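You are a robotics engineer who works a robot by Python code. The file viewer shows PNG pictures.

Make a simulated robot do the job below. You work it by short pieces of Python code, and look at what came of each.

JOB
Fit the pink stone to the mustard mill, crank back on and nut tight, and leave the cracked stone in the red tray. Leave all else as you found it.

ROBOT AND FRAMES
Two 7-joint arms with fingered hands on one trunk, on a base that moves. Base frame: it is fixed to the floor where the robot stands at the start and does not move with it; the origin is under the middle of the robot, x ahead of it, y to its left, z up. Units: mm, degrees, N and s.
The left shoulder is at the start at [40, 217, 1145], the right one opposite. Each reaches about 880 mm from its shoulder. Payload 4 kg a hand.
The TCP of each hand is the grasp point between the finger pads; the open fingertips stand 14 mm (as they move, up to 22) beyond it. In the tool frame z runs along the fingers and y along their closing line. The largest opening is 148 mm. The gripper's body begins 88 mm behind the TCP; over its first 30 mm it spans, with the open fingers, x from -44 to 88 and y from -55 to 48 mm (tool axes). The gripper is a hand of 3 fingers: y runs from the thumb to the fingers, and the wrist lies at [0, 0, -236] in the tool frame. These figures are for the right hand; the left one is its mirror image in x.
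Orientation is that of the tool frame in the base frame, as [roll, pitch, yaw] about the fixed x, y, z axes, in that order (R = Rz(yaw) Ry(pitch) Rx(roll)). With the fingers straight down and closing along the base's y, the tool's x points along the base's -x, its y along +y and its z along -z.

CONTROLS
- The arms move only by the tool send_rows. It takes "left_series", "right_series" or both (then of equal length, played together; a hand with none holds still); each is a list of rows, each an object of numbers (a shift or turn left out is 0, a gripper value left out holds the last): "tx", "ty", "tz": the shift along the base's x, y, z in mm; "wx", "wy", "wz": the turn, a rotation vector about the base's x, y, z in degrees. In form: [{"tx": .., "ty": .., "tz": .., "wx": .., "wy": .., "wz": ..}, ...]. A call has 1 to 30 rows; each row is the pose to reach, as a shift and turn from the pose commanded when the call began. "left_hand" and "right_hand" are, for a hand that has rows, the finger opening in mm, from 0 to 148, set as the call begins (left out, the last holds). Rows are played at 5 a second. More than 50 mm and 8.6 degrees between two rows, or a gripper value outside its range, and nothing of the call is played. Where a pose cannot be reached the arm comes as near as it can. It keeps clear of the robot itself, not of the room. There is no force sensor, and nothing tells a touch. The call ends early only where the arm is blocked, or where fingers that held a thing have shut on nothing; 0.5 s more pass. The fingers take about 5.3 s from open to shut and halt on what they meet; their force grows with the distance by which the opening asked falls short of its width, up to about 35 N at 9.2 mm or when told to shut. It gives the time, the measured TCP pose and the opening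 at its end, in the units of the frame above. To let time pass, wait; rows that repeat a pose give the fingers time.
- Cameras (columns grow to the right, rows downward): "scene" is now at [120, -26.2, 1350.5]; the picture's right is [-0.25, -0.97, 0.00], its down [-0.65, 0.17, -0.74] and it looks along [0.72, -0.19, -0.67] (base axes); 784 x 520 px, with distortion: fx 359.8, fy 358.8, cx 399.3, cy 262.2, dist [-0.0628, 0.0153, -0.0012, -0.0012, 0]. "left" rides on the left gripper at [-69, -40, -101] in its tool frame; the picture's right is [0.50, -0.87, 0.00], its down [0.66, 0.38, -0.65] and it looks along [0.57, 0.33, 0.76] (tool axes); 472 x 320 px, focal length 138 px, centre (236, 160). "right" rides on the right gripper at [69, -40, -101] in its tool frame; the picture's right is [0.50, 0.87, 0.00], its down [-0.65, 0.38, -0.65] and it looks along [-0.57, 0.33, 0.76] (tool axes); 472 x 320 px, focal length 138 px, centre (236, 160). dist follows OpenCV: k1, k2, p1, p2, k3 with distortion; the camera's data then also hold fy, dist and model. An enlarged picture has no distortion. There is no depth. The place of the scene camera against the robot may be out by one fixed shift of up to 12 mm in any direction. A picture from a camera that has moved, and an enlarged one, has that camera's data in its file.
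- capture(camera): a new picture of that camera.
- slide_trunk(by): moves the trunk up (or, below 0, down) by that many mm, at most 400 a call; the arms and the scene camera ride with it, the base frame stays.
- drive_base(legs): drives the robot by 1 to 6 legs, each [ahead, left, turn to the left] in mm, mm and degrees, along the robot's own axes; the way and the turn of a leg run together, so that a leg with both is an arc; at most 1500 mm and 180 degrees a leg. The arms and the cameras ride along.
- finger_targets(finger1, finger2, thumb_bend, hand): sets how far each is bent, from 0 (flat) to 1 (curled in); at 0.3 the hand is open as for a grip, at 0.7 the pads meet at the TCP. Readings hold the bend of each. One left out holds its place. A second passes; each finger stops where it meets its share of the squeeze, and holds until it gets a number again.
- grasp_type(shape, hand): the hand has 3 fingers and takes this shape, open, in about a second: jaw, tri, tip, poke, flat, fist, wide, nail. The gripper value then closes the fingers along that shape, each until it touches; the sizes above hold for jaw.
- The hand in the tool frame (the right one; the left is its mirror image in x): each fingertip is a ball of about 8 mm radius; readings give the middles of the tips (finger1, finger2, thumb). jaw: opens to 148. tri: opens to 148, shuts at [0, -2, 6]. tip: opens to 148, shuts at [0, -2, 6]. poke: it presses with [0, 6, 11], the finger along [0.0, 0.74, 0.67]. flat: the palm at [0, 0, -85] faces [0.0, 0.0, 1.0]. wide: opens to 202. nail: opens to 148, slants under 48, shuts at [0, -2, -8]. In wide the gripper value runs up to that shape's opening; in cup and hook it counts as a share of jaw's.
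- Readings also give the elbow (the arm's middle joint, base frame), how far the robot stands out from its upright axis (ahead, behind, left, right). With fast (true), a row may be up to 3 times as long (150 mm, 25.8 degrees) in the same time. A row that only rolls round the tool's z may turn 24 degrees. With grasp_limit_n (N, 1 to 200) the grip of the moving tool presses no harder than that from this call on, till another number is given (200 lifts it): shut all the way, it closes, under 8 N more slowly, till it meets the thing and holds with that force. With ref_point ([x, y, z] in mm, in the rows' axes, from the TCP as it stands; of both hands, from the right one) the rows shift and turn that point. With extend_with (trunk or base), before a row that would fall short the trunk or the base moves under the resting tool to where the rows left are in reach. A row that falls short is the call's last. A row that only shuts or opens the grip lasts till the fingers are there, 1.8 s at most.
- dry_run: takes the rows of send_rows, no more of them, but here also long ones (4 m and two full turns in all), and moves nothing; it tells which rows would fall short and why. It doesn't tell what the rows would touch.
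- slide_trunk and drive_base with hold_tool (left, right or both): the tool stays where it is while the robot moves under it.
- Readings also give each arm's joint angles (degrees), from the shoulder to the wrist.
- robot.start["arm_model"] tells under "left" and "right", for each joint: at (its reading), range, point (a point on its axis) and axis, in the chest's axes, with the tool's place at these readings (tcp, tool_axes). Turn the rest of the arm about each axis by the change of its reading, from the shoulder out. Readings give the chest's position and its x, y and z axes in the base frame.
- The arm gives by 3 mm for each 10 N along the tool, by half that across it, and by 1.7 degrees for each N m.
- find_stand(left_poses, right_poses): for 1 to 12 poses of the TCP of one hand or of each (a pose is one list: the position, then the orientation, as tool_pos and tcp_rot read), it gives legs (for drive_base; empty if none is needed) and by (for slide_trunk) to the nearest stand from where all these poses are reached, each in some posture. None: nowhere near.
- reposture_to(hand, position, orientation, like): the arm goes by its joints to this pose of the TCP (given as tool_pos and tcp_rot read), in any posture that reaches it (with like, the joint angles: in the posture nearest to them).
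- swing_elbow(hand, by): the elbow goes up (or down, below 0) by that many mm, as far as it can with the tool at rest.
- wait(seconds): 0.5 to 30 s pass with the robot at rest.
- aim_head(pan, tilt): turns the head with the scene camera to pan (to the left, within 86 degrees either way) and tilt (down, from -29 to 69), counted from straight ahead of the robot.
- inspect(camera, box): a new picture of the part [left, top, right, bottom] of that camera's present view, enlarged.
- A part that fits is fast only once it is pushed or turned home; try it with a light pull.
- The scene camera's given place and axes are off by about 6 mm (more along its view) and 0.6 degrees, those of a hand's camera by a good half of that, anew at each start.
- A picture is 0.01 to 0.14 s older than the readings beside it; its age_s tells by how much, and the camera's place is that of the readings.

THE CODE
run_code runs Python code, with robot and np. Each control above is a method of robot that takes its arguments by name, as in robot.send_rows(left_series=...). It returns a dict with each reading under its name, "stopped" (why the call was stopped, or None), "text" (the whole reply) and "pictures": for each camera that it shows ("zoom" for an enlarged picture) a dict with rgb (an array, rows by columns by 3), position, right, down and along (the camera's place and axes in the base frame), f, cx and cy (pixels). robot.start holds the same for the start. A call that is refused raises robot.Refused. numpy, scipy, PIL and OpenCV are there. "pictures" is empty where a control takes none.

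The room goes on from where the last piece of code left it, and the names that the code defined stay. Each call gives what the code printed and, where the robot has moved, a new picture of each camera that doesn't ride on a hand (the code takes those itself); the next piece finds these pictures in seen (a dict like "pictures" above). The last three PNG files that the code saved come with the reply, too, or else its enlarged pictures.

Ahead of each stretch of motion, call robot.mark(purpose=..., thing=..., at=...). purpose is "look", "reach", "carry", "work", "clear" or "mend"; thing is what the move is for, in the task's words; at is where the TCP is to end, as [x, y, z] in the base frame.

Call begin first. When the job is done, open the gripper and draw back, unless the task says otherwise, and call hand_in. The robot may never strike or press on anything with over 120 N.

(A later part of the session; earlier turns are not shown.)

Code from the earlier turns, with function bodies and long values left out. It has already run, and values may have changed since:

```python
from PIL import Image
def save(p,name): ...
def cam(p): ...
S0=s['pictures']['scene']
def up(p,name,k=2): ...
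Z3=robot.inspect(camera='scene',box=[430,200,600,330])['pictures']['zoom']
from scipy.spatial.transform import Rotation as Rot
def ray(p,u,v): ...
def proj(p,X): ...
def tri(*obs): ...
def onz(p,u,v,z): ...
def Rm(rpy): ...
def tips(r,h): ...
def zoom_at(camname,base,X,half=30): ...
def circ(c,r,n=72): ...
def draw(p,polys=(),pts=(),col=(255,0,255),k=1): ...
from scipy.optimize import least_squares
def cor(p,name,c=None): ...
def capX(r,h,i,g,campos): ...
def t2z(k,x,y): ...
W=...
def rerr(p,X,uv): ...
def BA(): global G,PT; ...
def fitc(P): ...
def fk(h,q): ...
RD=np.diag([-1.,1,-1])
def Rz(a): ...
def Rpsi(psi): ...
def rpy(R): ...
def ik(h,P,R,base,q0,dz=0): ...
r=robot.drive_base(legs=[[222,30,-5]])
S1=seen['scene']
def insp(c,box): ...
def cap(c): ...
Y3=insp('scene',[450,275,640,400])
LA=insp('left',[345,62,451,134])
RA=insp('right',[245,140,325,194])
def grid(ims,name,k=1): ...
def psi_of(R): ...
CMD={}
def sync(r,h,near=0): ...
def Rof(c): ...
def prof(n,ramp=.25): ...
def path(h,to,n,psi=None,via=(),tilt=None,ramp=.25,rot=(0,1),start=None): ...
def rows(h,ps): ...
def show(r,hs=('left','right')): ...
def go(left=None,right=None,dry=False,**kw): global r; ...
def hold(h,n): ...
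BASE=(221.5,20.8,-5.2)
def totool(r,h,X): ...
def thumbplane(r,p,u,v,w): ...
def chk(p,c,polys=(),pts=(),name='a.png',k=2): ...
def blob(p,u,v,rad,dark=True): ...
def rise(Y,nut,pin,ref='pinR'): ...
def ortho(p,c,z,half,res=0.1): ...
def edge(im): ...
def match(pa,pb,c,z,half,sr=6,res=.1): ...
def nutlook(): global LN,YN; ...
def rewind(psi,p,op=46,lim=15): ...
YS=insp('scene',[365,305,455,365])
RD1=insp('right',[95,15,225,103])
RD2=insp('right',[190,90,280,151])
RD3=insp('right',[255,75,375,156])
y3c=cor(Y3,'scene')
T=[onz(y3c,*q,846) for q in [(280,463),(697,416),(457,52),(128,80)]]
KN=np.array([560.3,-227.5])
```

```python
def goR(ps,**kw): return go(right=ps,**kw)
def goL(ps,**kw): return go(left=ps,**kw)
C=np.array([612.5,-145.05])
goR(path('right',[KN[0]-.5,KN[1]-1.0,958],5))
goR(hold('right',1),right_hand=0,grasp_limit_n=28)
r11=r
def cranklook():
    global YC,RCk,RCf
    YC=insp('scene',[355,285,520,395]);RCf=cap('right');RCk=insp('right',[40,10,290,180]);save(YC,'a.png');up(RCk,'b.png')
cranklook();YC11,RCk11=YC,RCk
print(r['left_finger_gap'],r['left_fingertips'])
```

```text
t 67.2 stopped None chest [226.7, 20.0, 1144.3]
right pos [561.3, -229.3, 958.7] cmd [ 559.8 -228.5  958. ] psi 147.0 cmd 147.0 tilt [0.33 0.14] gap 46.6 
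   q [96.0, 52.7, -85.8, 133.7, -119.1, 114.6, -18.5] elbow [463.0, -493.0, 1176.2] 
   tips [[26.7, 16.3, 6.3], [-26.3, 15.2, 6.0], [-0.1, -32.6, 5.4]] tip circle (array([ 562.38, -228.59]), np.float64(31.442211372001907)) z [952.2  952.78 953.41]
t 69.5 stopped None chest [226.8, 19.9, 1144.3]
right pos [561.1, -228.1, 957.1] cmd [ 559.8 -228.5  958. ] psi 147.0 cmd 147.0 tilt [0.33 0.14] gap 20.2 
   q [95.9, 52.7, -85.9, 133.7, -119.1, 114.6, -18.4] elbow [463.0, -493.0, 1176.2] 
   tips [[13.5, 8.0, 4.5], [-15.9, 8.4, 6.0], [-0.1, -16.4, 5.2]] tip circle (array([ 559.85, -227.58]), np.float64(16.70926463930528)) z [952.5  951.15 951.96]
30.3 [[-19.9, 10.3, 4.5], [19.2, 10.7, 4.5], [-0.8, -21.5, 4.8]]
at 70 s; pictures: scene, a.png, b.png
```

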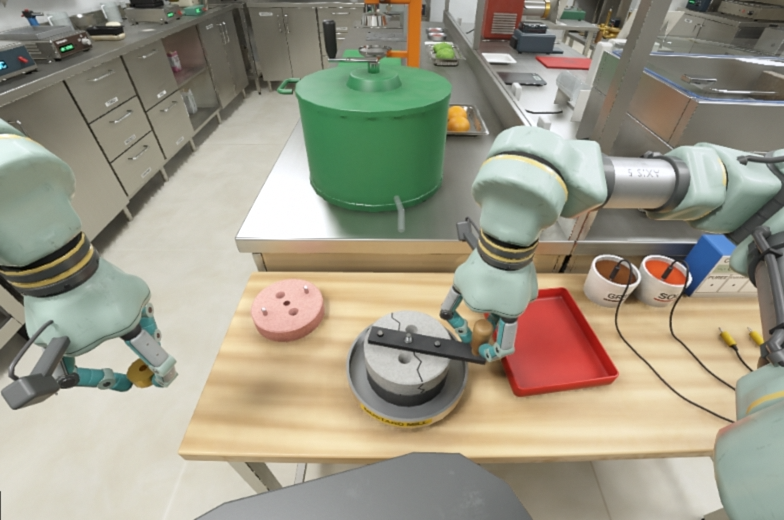

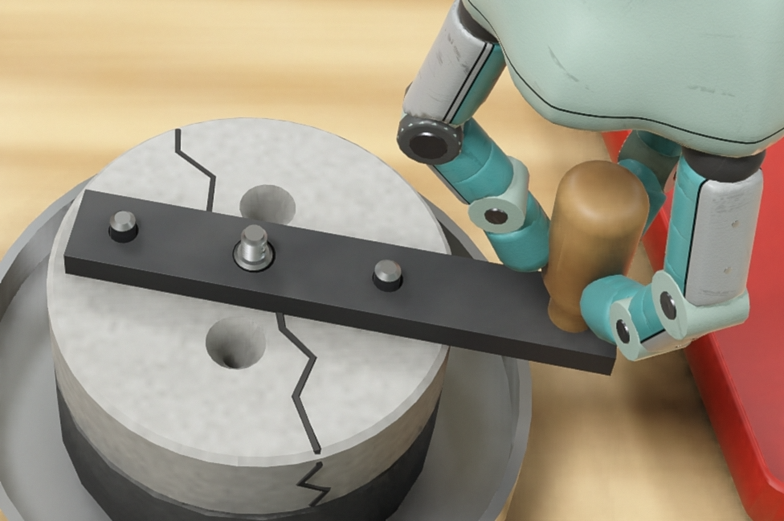

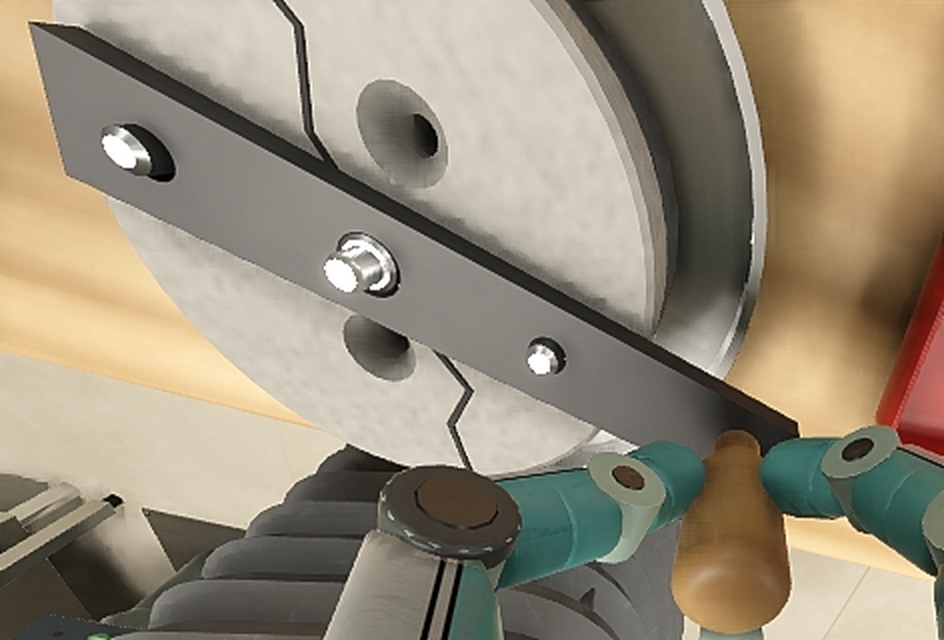

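```python
robot.mark(purpose='carry',thing='crank: off the mill, onto the table behind it',at=[718,-268,867])
goR(path('right',CMD['right']['p']+[0,0,13],4))
r12=r;cranklook()
```

```text
t 70.7 stopped None chest [228.2, 20.9, 1145.0]
right pos [560.5, -226.0, 970.9] cmd [ 559.8 -228.5  971. ] psi 147.0 cmd 147.0 tilt [0.3  0.28] gap 20.2 
   q [97.6, 52.4, -85.1, 133.4, -117.7, 115.9, -18.9] elbow [465.3, -490.6, 1180.2] 
   tips [[13.0, 6.9, 4.7], [-15.1, 8.8, 4.6], [-0.5, -16.7, 5.5]] tip circle (array([ 559.35, -224.76]), np.float64(16.33274849271932)) z [966.1  966.39 965.43]
at 71 s; pictures: scene, a.png, b.png
```

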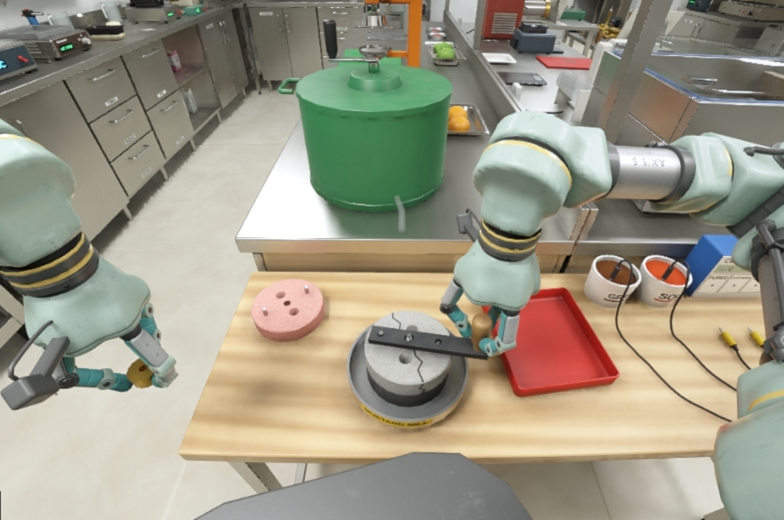

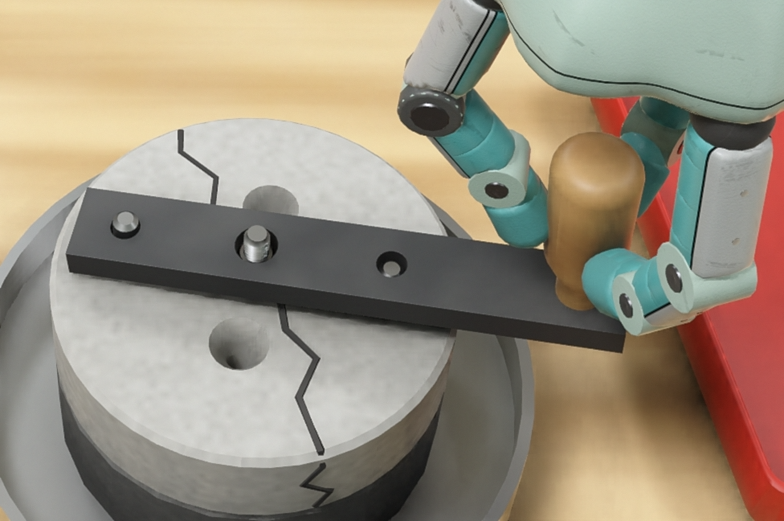

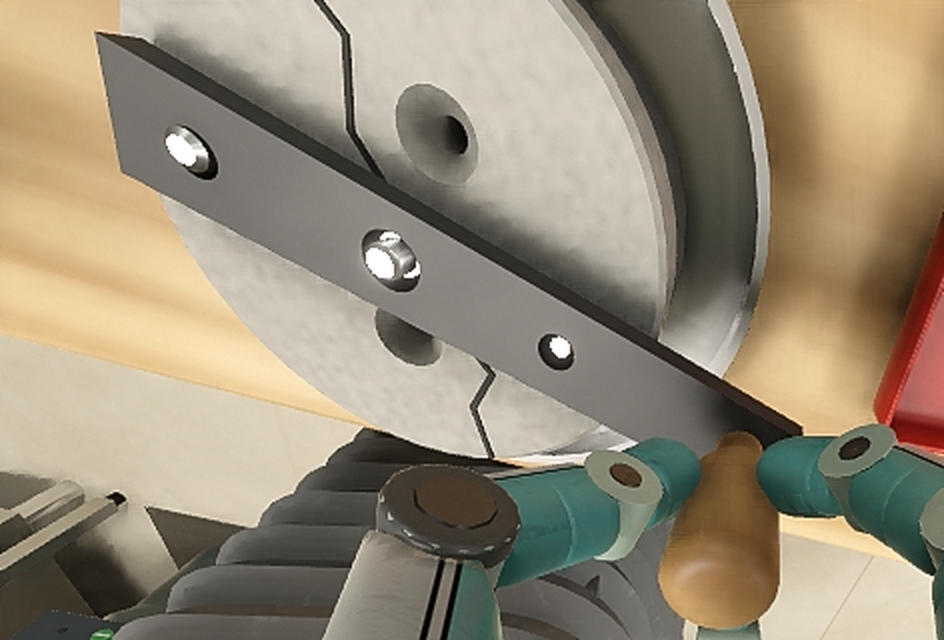

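```python
DB=np.array([0.536,0.844,0]);AX=np.array([0.844,-0.536,0])
ps=path('right',CMD['right']['p']+[0,0,2],3,tilt=AX*4.5,ramp=0)
ps+=path('right',CMD['right']['p']+[0,0,20],3,start=ps[-1])
goR(ps)
r13=r;cranklook()
```

```text
t 72.7 stopped None chest [227.1, 18.9, 1144.5]
right pos [560.0, -228.5, 990.6] cmd [ 559.8 -228.5  991. ] psi 147.0 cmd 147.0 tilt [ 3.96 -1.98] gap 20.2 
   q [98.4, 55.4, -81.4, 133.9, -114.6, 114.3, -20.0] elbow [447.8, -500.9, 1185.3] 
   tips [[14.4, 8.0, 5.9], [-15.1, 8.8, 4.6], [-0.5, -16.7, 5.5]] tip circle (array([ 559.57, -227.97]), np.float64(16.867875558805128)) z [983.98 985.47 986.4 ]
at 73 s; pictures: scene, a.png, b.png
```

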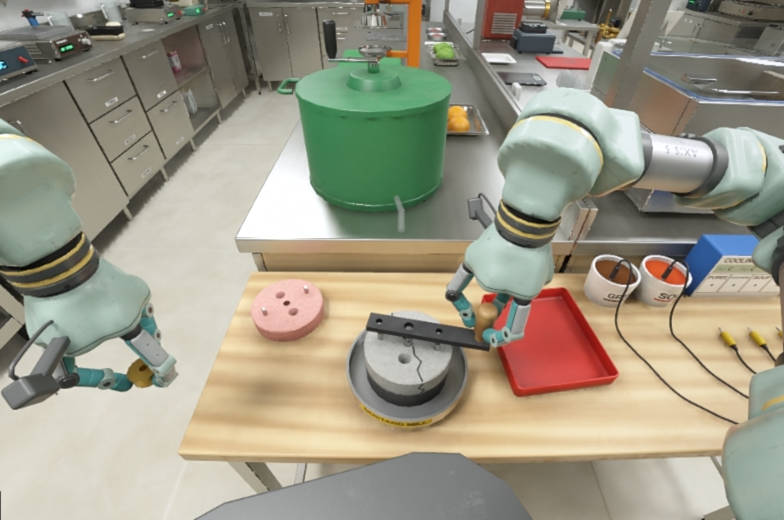

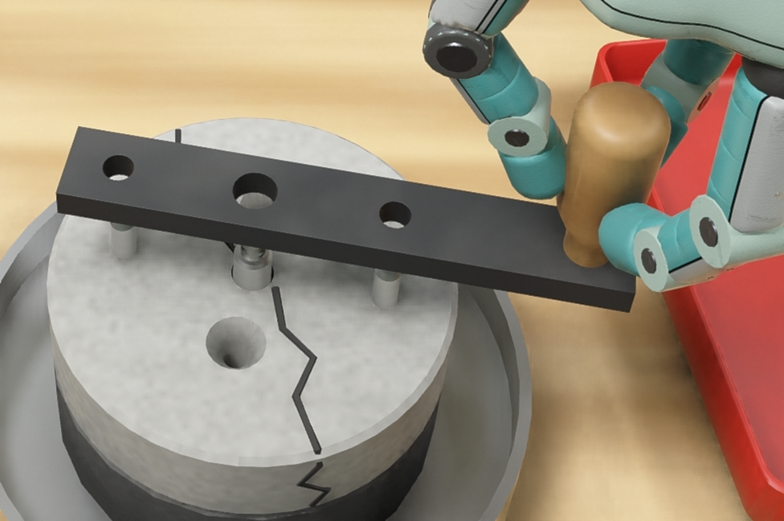

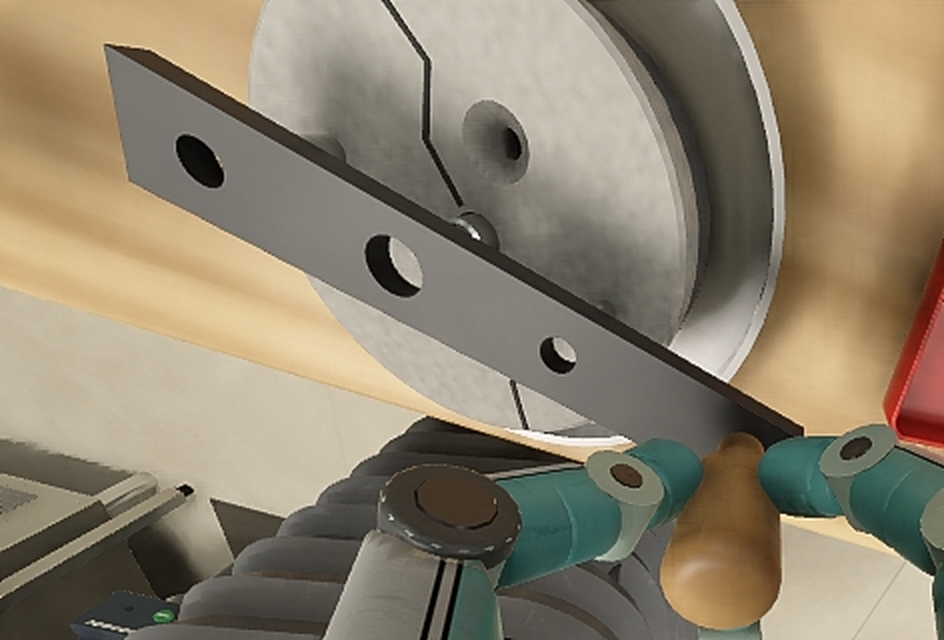

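```python
CM=dict(LF=[57.6,-12.85,0],LN=[57.6,12.85,0],LNB=[57.6,12.85,-10],LFB=[57.6,-12.85,-10],RN=[-111.9,12.85,0],RNB=[-111.9,12.85,-10],RFB=[-111.9,-12.85,-10],RF=[-111.9,-12.85,0],hL=[41.8,0,0],hC=[0,0,0],hR=[-41.8,0,0])
def fitpose(obs,M,x0):
    def f(x):
        R=Rot.from_euler('xyz',x[3:],degrees=True).as_matrix()
        return np.concatenate([rerr(p,x[:3]+R@M[n],np.array(uv)/k) for p,k,d in obs for n,uv in d.items()])
    o=least_squares(f,x0);print('pose',o.x,'rms',np.sqrt(np.mean(o.fun**2)).round(2));return o.x
x11=fitpose([(cor(YC11,'scene'),1,dict(LF=(85,190),LN=(64,256),LNB=(65,273),RN=(616,357),RNB=(611,376))),(cor(RCk11,'right'),2,dict(LF=(29,22),LN=(66,175),LFB=(82,26),RFB=(797,423)))],CM,[*C,921,0,0,57])
x13=fitpose([(cor(YC,'scene'),1,dict(LF=(79,127),LN=(56,194),LNB=(57,212),RN=(634,293),RNB=(629,312),hL=(118,167.5),hC=(255,190.5),hR=(395,215))),(cor(RCk,'right'),2,dict(LF=(105,43),LN=(129,180),LFB=(150,49),RFB=(803,428),hL=(200,161),hC=(394,265),hR=(559,355)))],CM,[*C,950,0,0,57])
S2=cor(seen['scene'],'scene')
n_=np.array([.94,-.342])
print('table back',[onz(S2,*q,820)[:2]@n_ for q in [(260,272),(400,273),(500,273)]])
print('counter corner',tri((cor(S0,'scene'),263,178),(cor(S1,'scene'),235,237)))
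```

```text
pose [ 613.03 -145.22  919.99   -1.19    0.49   57.67] rms 0.31
pose [ 613.18 -144.29  952.82   -1.55    0.34   57.95] rms 0.48
table back [np.float64(866.5256909980471), np.float64(867.4501174852778), np.float64(869.6959391185486)]
counter corner (array([960.69,  82.39, 908.77]), [4.1, 4.1])
at 73 s; pictures: none, as the robot has not moved
```

```python
print('spout tip',tri((cor(S0,'scene'),394,177),(cor(S1,'scene'),402,229)))
print('spout bend',tri((cor(S0,'scene'),395,164),(cor(S1,'scene'),402,208)))
Yb=insp('scene',[330,180,520,306]);save(Yb,'a.png')
```

```text
spout tip (array([ 863.53, -230.12,  920.36]), [0.6, 0.6])
spout bend (array([ 930.08, -252.61,  920.73]), [2.3, 2.3])
at 73 s; pictures: a.png
```

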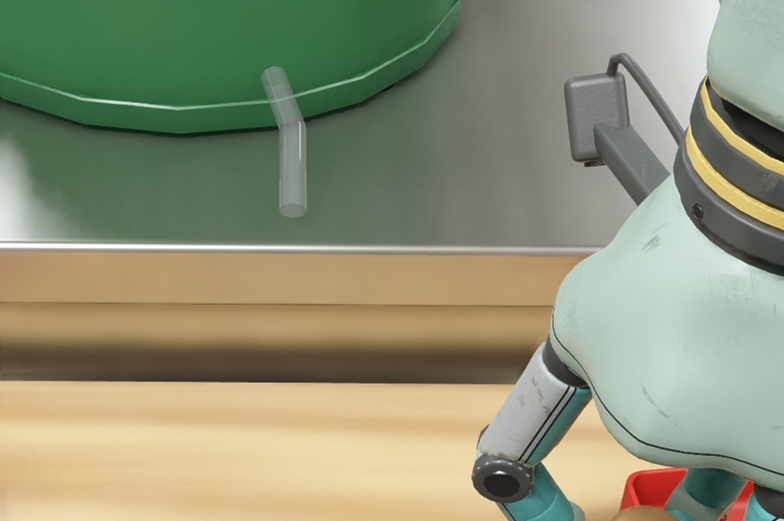

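```python
KS=np.array([712,-258.])
ps=path('right',[*KS,876],10,via=[[690,-254,1003],[*KS,950]])
ps+=[dict(ps[-1],p=np.array([*KS,z])) for z in (871,867.5)]
print([(round((q['p']-[560,-228.5,0])@AX),round(q['p'][2]-48)) for q in ps])
goR(ps)
r14=r
YC=insp('scene',[360,240,525,350]);RCk=insp('right',[40,10,290,180]);save(YC,'a.png');up(RCk,'b.png')
```

```text
[(6, 944), (24, 945), (55, 947), (86, 946), (116, 941), (137, 920), (142, 887), (144, 854), (144, 835), (144, 828), (144, 823), (144, 820)]
t 75.7 stopped None chest [229.5, 18.7, 1145.3]
right pos [713.1, -257.3, 867.1] cmd [ 712.  -258.   867.5] psi 147.0 cmd 147.0 tilt [ 4.   -2.48] gap 20.2 
   q [85.2, 46.4, -90.2, 100.8, -123.7, 98.7, -37.7] elbow [494.8, -462.4, 1124.5] 
   tips [[14.4, 8.0, 5.9], [-15.1, 8.8, 4.6], [-0.3, -16.3, 4.2]] tip circle (array([ 712.53, -257.07]), np.float64(16.70541942376236)) z [860.54 861.82 864.25]
at 76 s; pictures: scene, a.png, b.png
```

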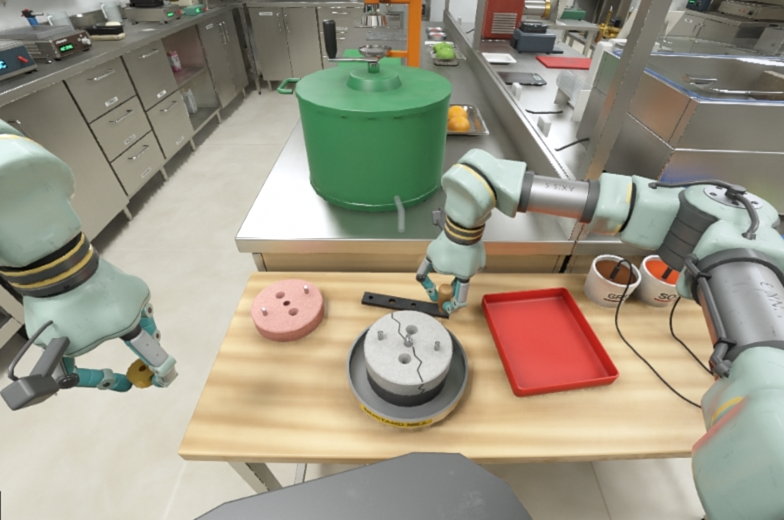

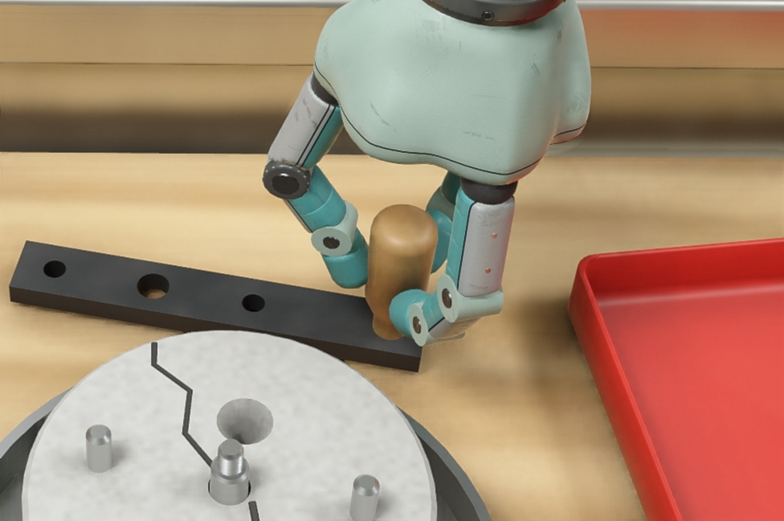

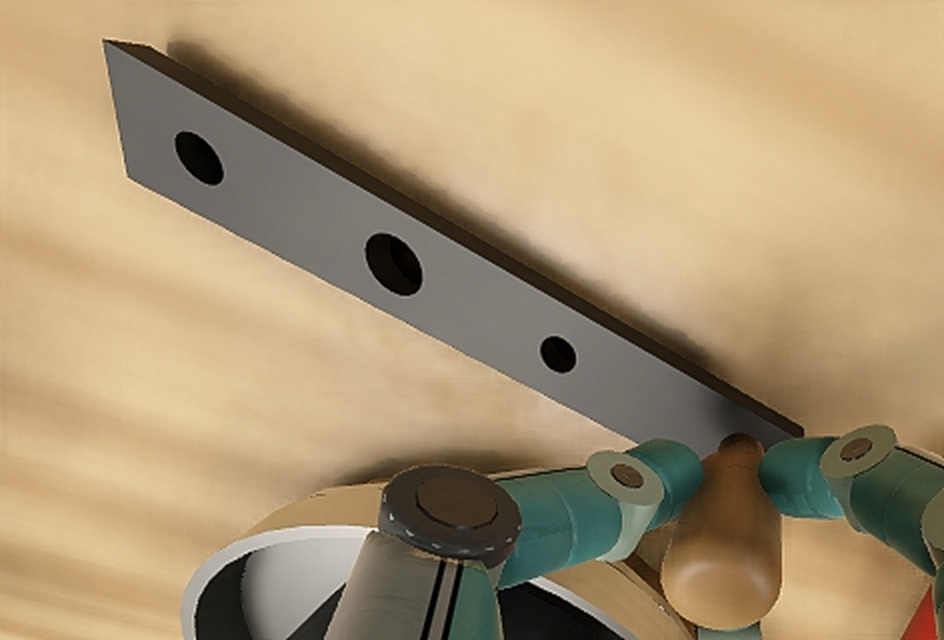

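```python
x14=fitpose([(cor(YC,'scene'),1,dict(LF=(27,241),LN=(9,286),LNB=(11,302),RNB=(418,372),hL=(54.5,269),hC=(152.5,286.5),hR=(253.5,303))),(cor(RCk,'right'),2,dict(LF=(103,39),LN=(128,177),LFB=(151,46),RFB=(803,429),hL=(199.5,158),hC=(394,264),hR=(558.5,354.5)))],CM,[765,-175,830,0,0,57])
print('pins',onz(cor(YC,'scene'),98,431,926.3),onz(cor(YC,'scene'),367,482,926.3),onz(cor(YC,'scene'),231,448,931.5))
for P,ps_ in [([*C,903],185),([*C,960],185),([594,-398,846],193),([594,-398,846],137),([807.7,16.4,843],237),([807.7,16.4,843],207),([*C,903],155)]:
    print(P,ps_,*ik('right',P,Rpsi(ps_),BASE,np.array(r['right_joint angles'])))
Y9=insp('scene',[465,275,640,400]);y9=cor(Y9,'scene')
TC=np.array([594.,-397.5])
Image.fromarray(draw(y9,[circ([*TC,824],64),circ([*TC,848],84)])).save('a.png')
Y10=insp('scene',[320,300,500,440]);Image.fromarray(draw(cor(Y10,'scene'),[circ([*C,909],64),circ([*C,880.5],64),circ([*C,866],94)])).save('b.png')
```

```text
pose [ 764.01 -173.65  831.55    0.35    0.29   57.82] rms 0.42
pins [ 635.52 -109.7   926.3 ] [ 590.26 -180.69  926.3 ] [ 612.26 -144.8   931.5 ]
[np.float64(612.5), np.float64(-145.05), 903] 185 [  91.   36.  -93.  122. -124.  106.  -48.] 0.0 [ 532. -413. 1152.]
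[np.float64(612.5), np.float64(-145.05), 960] 185 [  97.   36.  -90.  121. -118.  111.  -51.] 0.0 [ 530. -413. 1188.]
[594, -398, 846] 193 [  82.   71.  -93.  113. -126.   98.  -95.] 0.0 [ 354. -543. 1126.]
[594, -398, 846] 137 [  82.   71.  -93.  113. -126.   98.  -39.] 0.0 [ 354. -543. 1126.]
[807.7, 16.4, 843] 237 [  84.   -4.  -93.   51. -124.  102. -129.] 0.0 [ 601. -175. 1108.]
[807.7, 16.4, 843] 207 [  84.   -4.  -93.   51. -124.  102.  -99.] 0.0 [ 601. -175. 1108.]
[np.float64(612.5), np.float64(-145.05), 903] 155 [  91.   36.  -93.  122. -124.  106.  -18.] 0.0 [ 532. -413. 1152.]
at 76 s; pictures: a.png, b.png
```

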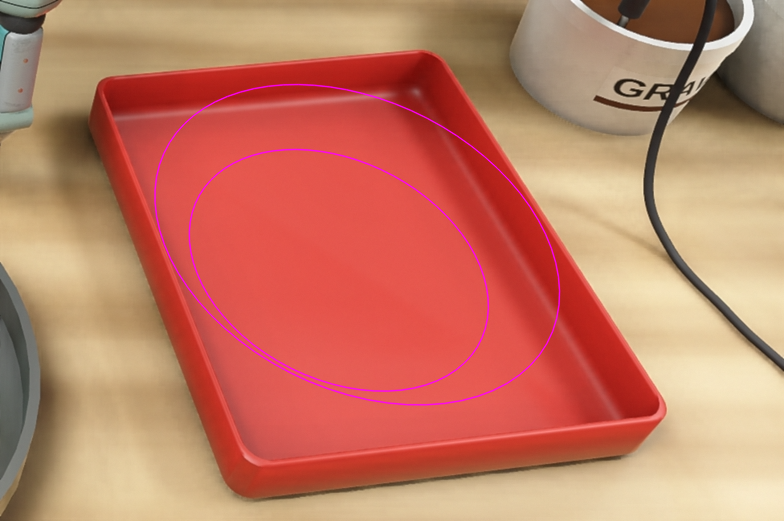

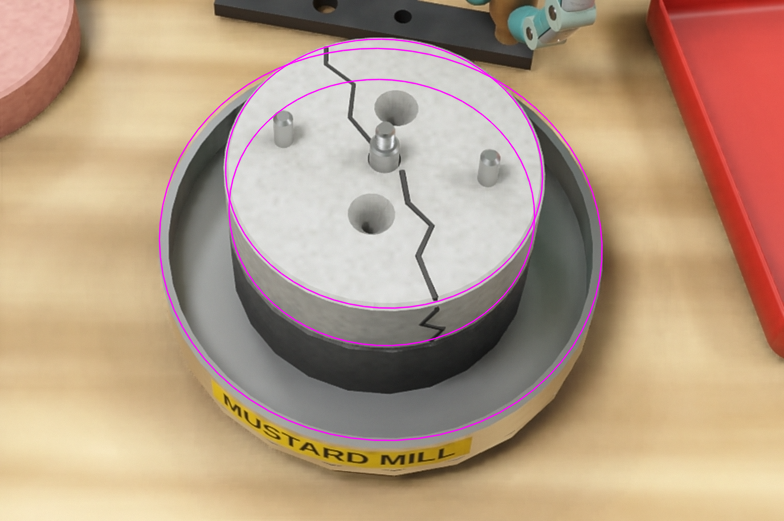

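```python
goR([dict(CMD['right'],p=np.array([*KS,865.8]))])
r15=r;cmdCrankSet=dict(CMD['right'])
robot.mark(purpose='reach',thing='cracked stone',at=[*C,902])
ps=hold('right',2)+path('right',[C[0]-.8,C[1]-.5,945],20,psi=185,via=[[*KS,960],[680,-222,990],[*C,985]],tilt=[0,0,0],ramp=.15,rot=(.2,.95))
goR(ps,right_hand=148)
def stonelook():
    global YT,RT
    YT=insp('scene',[330,280,495,420]);RT=insp('right',[130,70,342,214]);save(YT,'a.png');up(RT,'b.png')
stonelook();r16=r;RT16=RT
chk(RT,'right',[circ([*C,909],64)],[PT[n] for n in ['pinL','pinR','stud','crT1','crT2','crT3']],'b.png')
```

```text
t 76.3 stopped None chest [229.5, 18.7, 1145.3]
right pos [713.0, -256.2, 865.2] cmd [ 712.  -258.   865.8] psi 147.0 cmd 147.0 tilt [ 4.   -2.48] gap 20.2 
   q [85.0, 46.4, -90.2, 100.8, -123.7, 98.5, -37.6] elbow [494.0, -465.5, 1119.8] 
   tips [[14.4, 8.0, 5.9], [-15.1, 8.8, 4.6], [-0.3, -16.3, 4.2]] tip circle (array([ 712.43, -255.97]), np.float64(16.705419423740587)) z [858.64 859.92 862.35]
t 82.9 stopped None chest [228.1, 21.0, 1144.9]
right pos [613.4, -145.3, 946.0] cmd [ 611.7  -145.55  945.  ] psi -174.8 cmd 185.0 tilt [0.39 0.14] gap 146.5 
   q [97.0, 36.1, -91.2, 122.6, -118.4, 108.3, -48.4] elbow [537.2, -415.6, 1181.1] 
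   tips [[71.1, 41.2, 5.9], [-70.6, 40.9, 6.3], [-0.1, -82.1, 6.2]] tip circle (array([ 613.71, -145.08]), np.float64(81.95540275635912)) z [939.69 939.54 940.37]
at 83 s; pictures: scene, a.png, b.png
```

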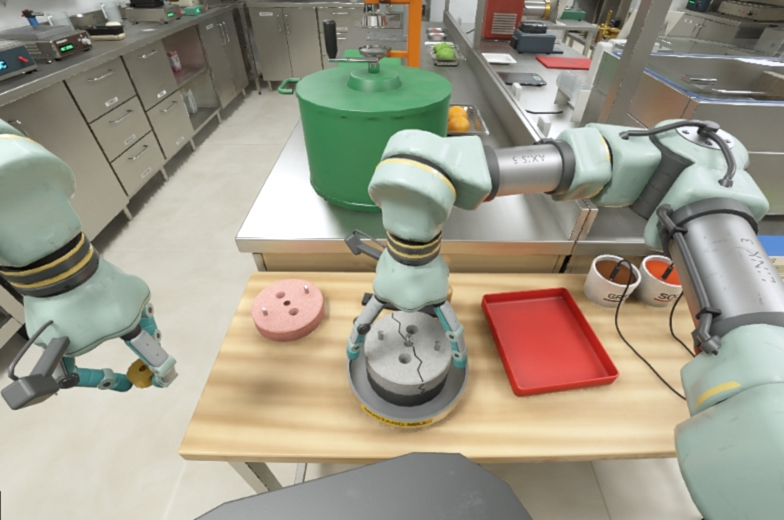

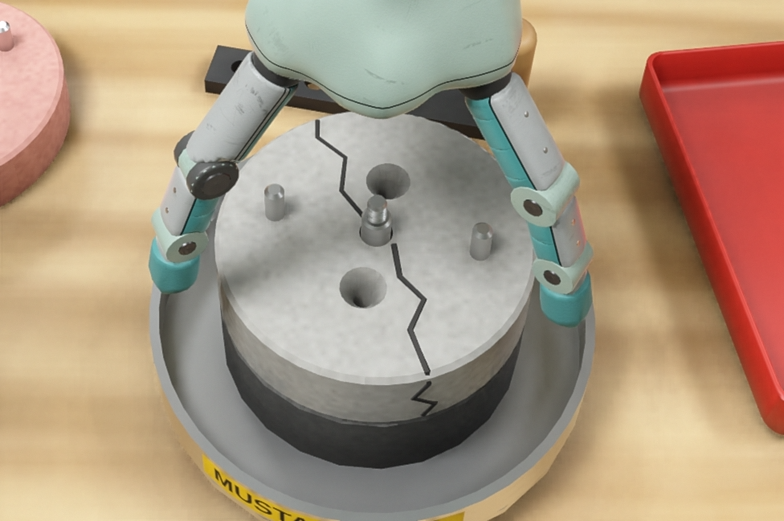

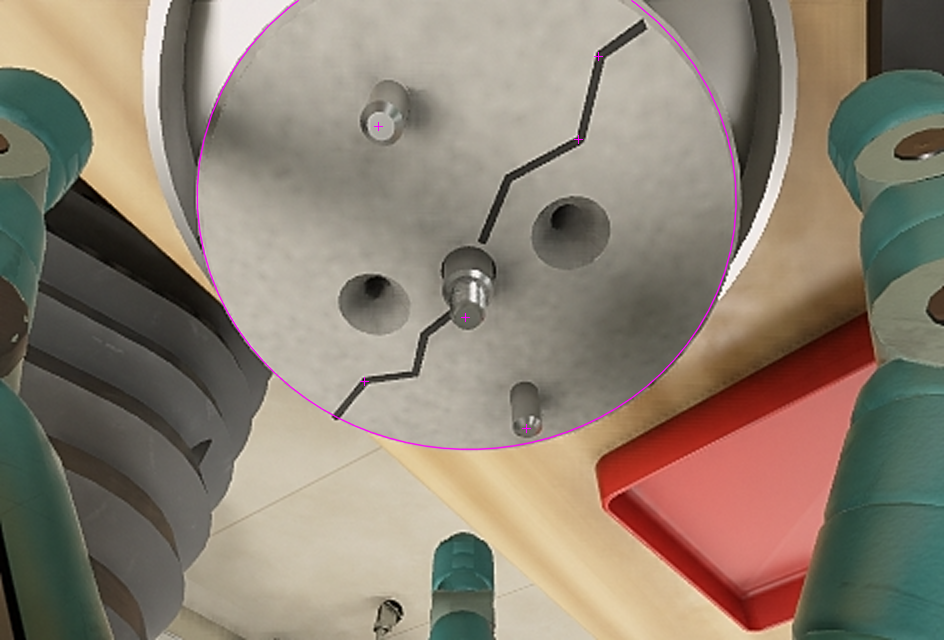

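```python
print(proj(cor(RT,'right'),PT['stud'])*2)
goR(path('right',[C[0]-1.4,C[1]-.5,901.5],5))
goR(hold('right',1),right_hand=0,grasp_limit_n=200)
stonelook();r17=r;RT17=RT;YT17=YT
```

```text
[[465.57 317.99]]
t 84.3 stopped None chest [228.2, 21.0, 1144.9]
right pos [613.0, -144.7, 902.8] cmd [ 611.1  -145.55  901.5 ] psi -174.8 cmd 185.0 tilt [0.39 0.14] gap 146.5 
   q [92.2, 36.0, -93.9, 123.0, -122.9, 104.8, -46.1] elbow [540.2, -416.2, 1158.0] 
   tips [[71.1, 41.2, 5.9], [-70.6, 40.9, 6.3], [-0.1, -82.1, 6.2]] tip circle (array([ 613.31, -144.48]), np.float64(81.95540275635845)) z [896.49 896.34 897.17]
t 86.4 stopped None chest [228.0, 20.9, 1144.9]
right pos [612.8, -144.9, 902.9] cmd [ 611.1  -145.55  901.5 ] psi -174.8 cmd 185.0 tilt [0.38 0.24] gap 120.3 
   q [92.2, 36.1, -93.8, 123.0, -122.8, 104.6, -46.2] elbow [539.9, -419.3, 1152.6] 
   tips [[60.1, 36.6, 5.2], [-59.4, 34.0, 5.8], [0.4, -67.4, 7.0]] tip circle (array([ 613.98, -146.09]), np.float64(68.74611481579723)) z [897.23 897.07 896.37]
at 86 s; pictures: scene, a.png, b.png
```

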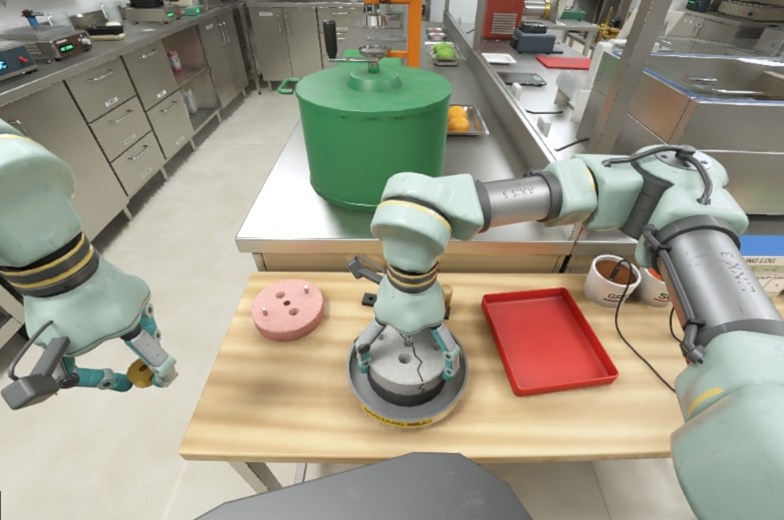

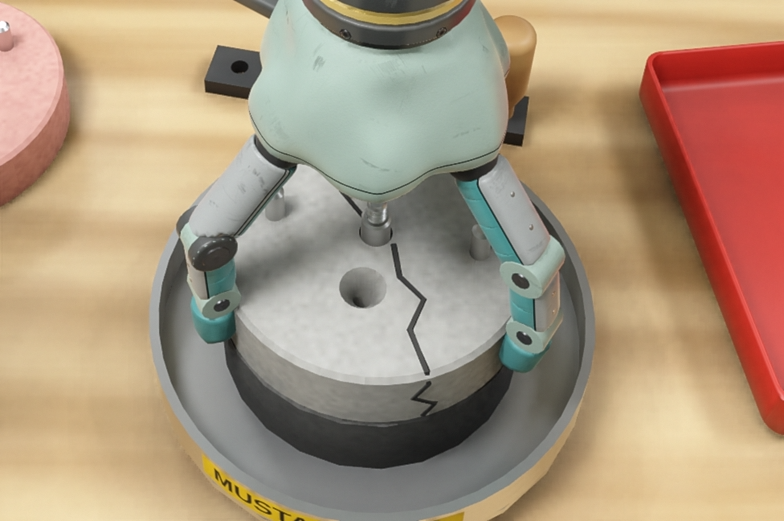

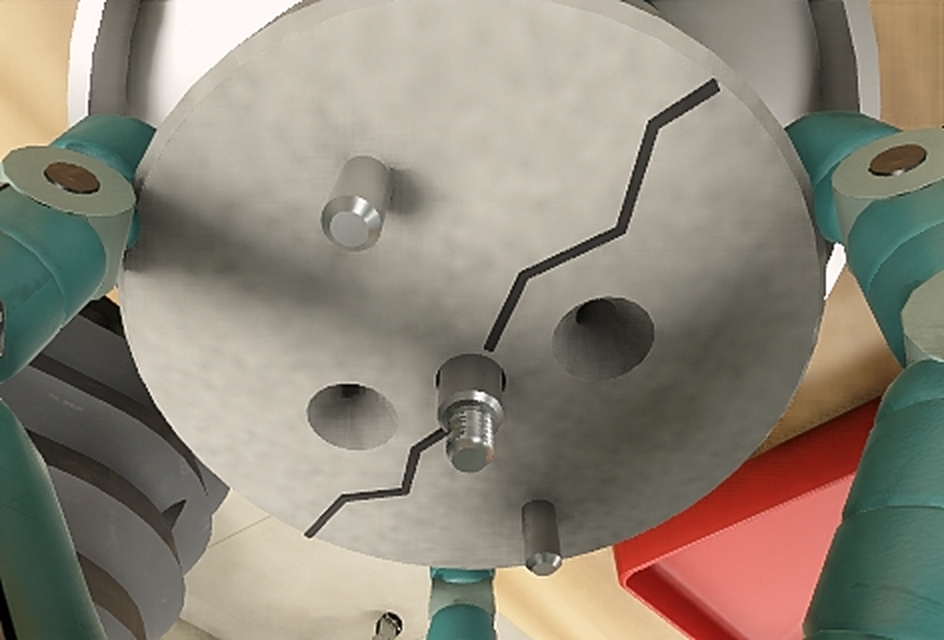

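```python
robot.mark(purpose='carry',thing='cracked stone: to the red tray',at=[*TC,845])
cmdStone=dict(CMD['right'])
goR(path('right',CMD['right']['p']+[0,0,68],9))
stonelook();r18=r;RT18=RT;YT18=YT
```

```text
t 88.8 stopped None chest [228.5, 18.6, 1145.0]
right pos [612.0, -144.5, 971.1] cmd [ 611.1  -145.55  969.5 ] psi -174.9 cmd 185.0 tilt [0.28 0.23] gap 120.4 
   q [100.1, 36.1, -90.1, 122.1, -115.5, 109.9, -49.5] elbow [534.0, -417.4, 1200.4] 
   tips [[61.1, 35.1, 6.0], [-59.7, 33.6, 6.9], [0.4, -67.4, 7.0]] tip circle (array([ 613.2 , -145.77]), np.float64(68.80805941810367)) z [964.7  964.23 964.45]
at 89 s; pictures: scene, a.png, b.png
```

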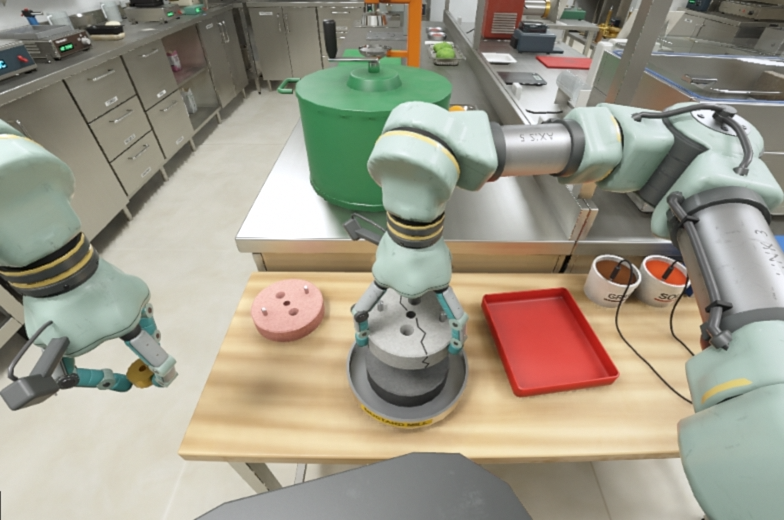

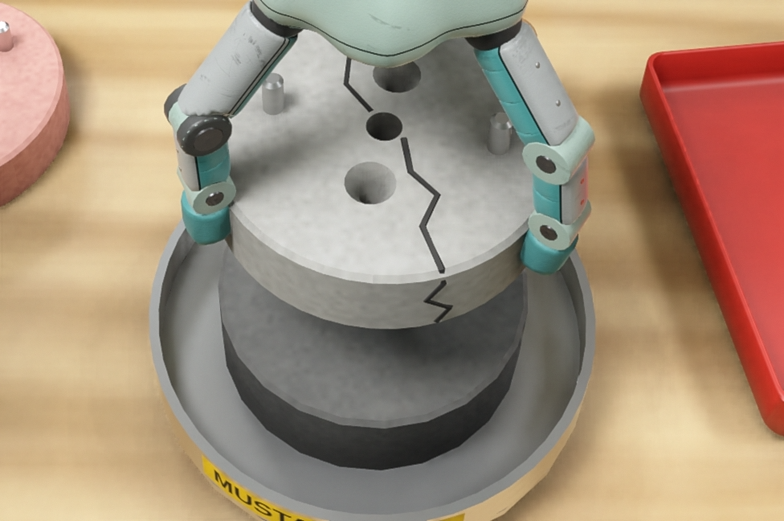

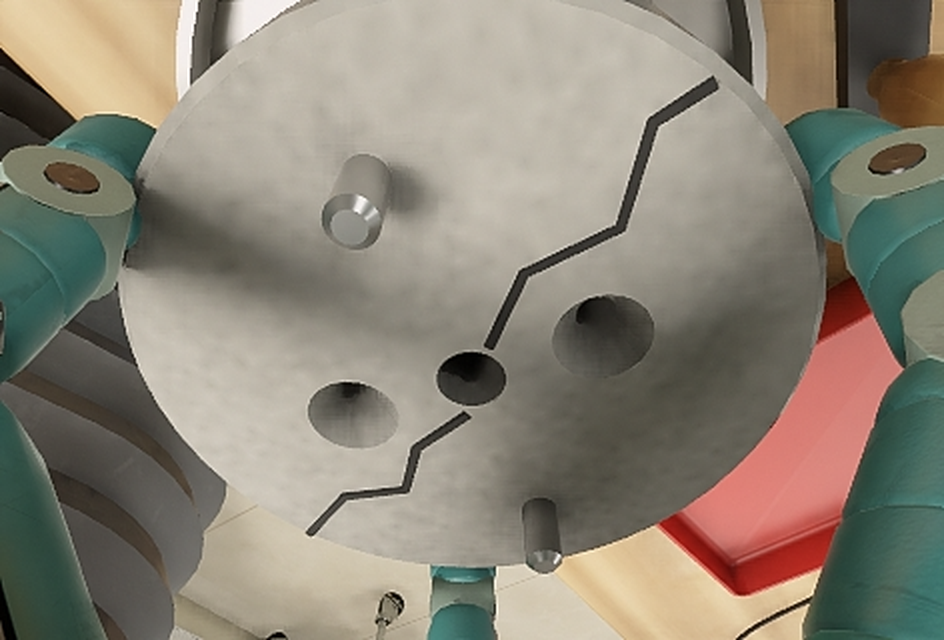

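```python
TCc=TC+[-1.5,0]
ps=path('right',[*TCc,852],13,psi=197,via=[[598,-360,975],[*TCc,930]],rot=(0,.8))
ps+=[dict(ps[-1],p=np.array([*TCc,z])) for z in (847,843)]
goR(ps)
r19=r
YT=insp('scene',[465,265,640,400]);RT=insp('right',[100,20,372,214]);save(YT,'a.png');up(RT,'b.png');RT19=insp('right',[130,70,342,214]);up(RT19,'c.png')
```

```text
t 92.2 stopped None chest [226.5, 18.1, 1145.7]
right pos [593.6, -397.6, 846.8] cmd [ 592.5 -397.5  843. ] psi -162.8 cmd 197.0 tilt [0.35 0.21] gap 120.4 
   q [92.3, 70.9, -104.8, 114.8, -122.4, 93.4, -95.8] elbow [362.0, -548.2, 1144.1] 
   tips [[61.1, 35.1, 6.0], [-59.7, 33.6, 6.9], [0.4, -67.4, 7.0]] tip circle (array([ 595.05, -398.57]), np.float64(68.80772710568996)) z [840.45 839.77 840.27]
at 92 s; pictures: scene, a.png, b.png, c.png
```

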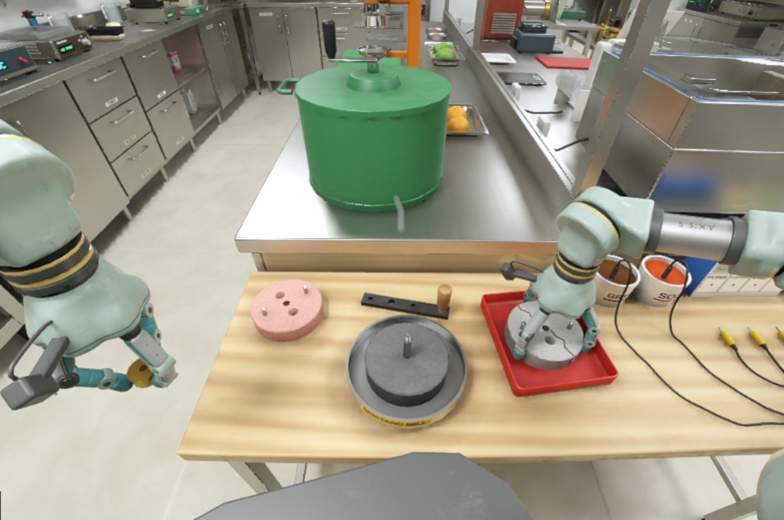

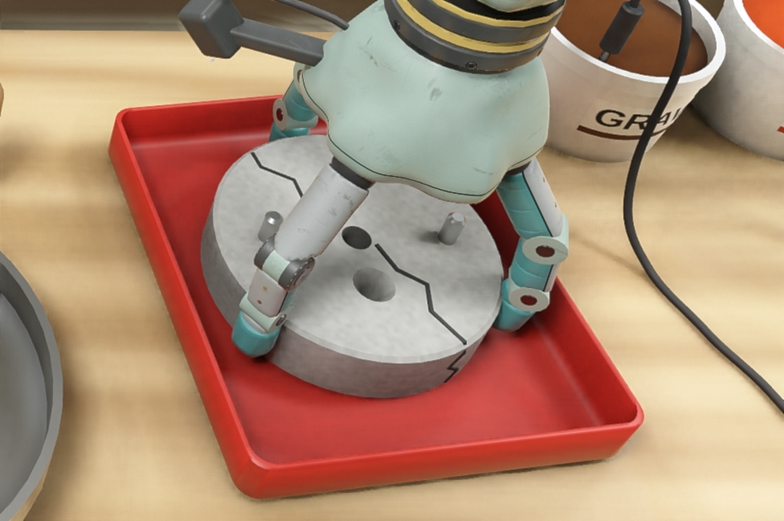

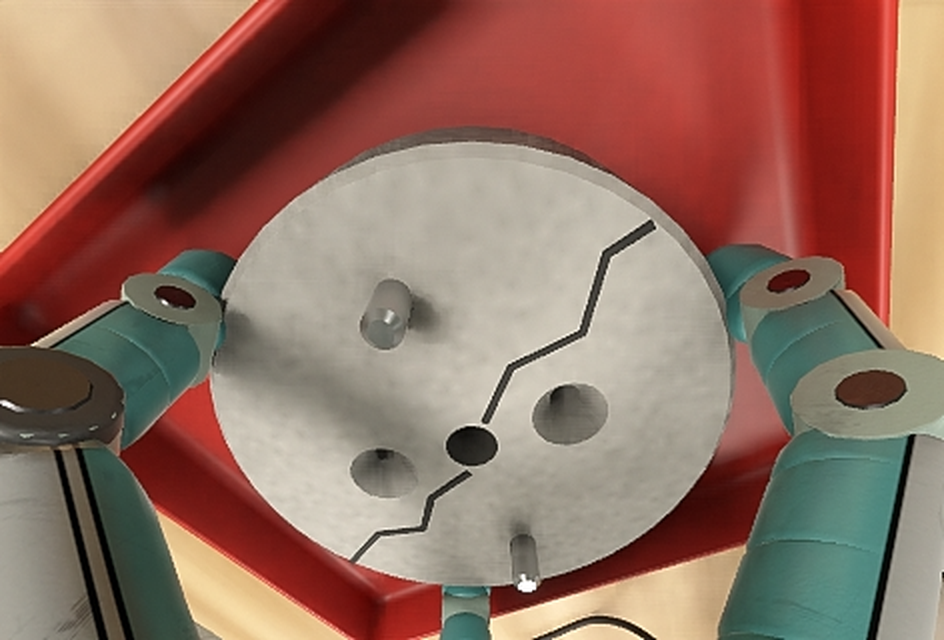

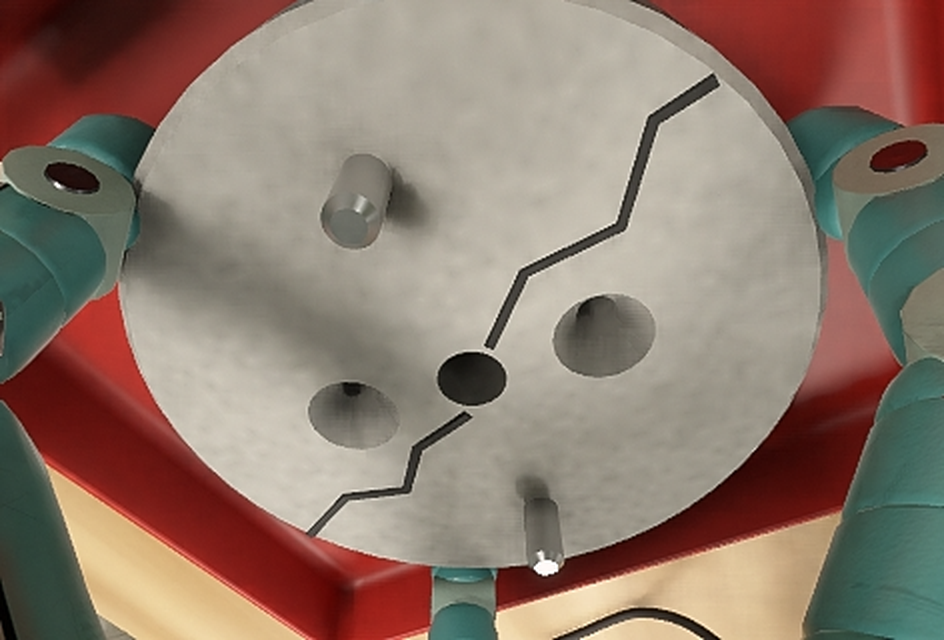

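```python
YB=insp('scene',[335,310,485,440]);save(YB,'c.png')
robot.mark(purpose='clear',thing='cracked stone',at=[*TC,900])
goR([dict(CMD['right'],p=np.array([*TCc,843]))],right_hand=138)
PK=PT['pinkC'][:2]
robot.mark(purpose='reach',thing='pink stone',at=[*PK,842])
PKc=PK+[-1.2,-.8]
ps=path('right',[*PKc,890],20,psi=237.3,via=[[*TCc,930],[*TCc,985],[700,-190,995],[*PKc,975]],ramp=.2,rot=(.12,.9))
print([q['p'].round() for q in ps])
goR(ps)
r20=r
YT=insp('scene',[215,255,365,355]);RT=insp('right',[130,70,342,214]);save(YT,'a.png')
chk(RT,'right',[circ([*PK,849],64)],[PT[n] for n in ['pinkC','pinkpinN','pinkpinF']],'b.png')
```

```text
t 93.9 stopped None chest [226.5, 18.5, 1145.6]
right pos [592.3, -397.5, 842.5] cmd [ 592.5 -397.5  843. ] psi -162.9 cmd 197.0 tilt [0.42 0.34] gap 137.3 
   q [91.8, 70.9, -104.9, 114.6, -122.4, 92.9, -95.7] elbow [356.8, -544.3, 1142.5] 
   tips [[67.4, 38.7, 5.4], [-67.1, 38.0, 6.0], [-0.8, -77.3, 5.4]] tip circle (array([ 592.62, -397.43]), np.float64(77.37936077279053)) z [836.53 836.4  837.78]
[array([ 592., -398.,  848.]), array([ 592., -398.,  863.]), array([ 592., -398.,  888.]), array([ 592., -398.,  923.]), array([ 593., -396.,  963.]), array([ 609., -365.,  981.]), array([ 627., -330.,  987.]), array([ 646., -295.,  990.]), array([ 664., -259.,  991.]), array([ 683., -223.,  992.]), array([ 701., -188.,  991.]), array([ 720., -152.,  990.]), array([ 738., -116.,  988.]), array([756., -81., 984.]), array([775., -46., 977.]), array([791., -14., 960.]), array([802.,   7., 934.]), array([806.,  14., 910.]), array([806.,  15., 895.]), array([806.,  16., 890.])]
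t 99.5 stopped None chest [229.2, 21.8, 1145.6]
right pos [808.6, 17.2, 891.0] cmd [806.49  15.57 890.  ] psi -122.7 cmd 237.3 tilt [0.05 0.44] gap 137.3 
   q [93.4, -2.9, -101.7, 54.8, -110.5, 99.1, -125.9] elbow [608.5, -184.3, 1161.8] 
   tips [[67.4, 38.7, 5.4], [-67.1, 38.0, 6.0], [-0.8, -77.3, 5.4]] tip circle (array([808.81,  17.46]), np.float64(77.38005984653648)) z [885.09 884.97 886.14]
at 100 s; pictures: scene, c.png, a.png, b.png
```

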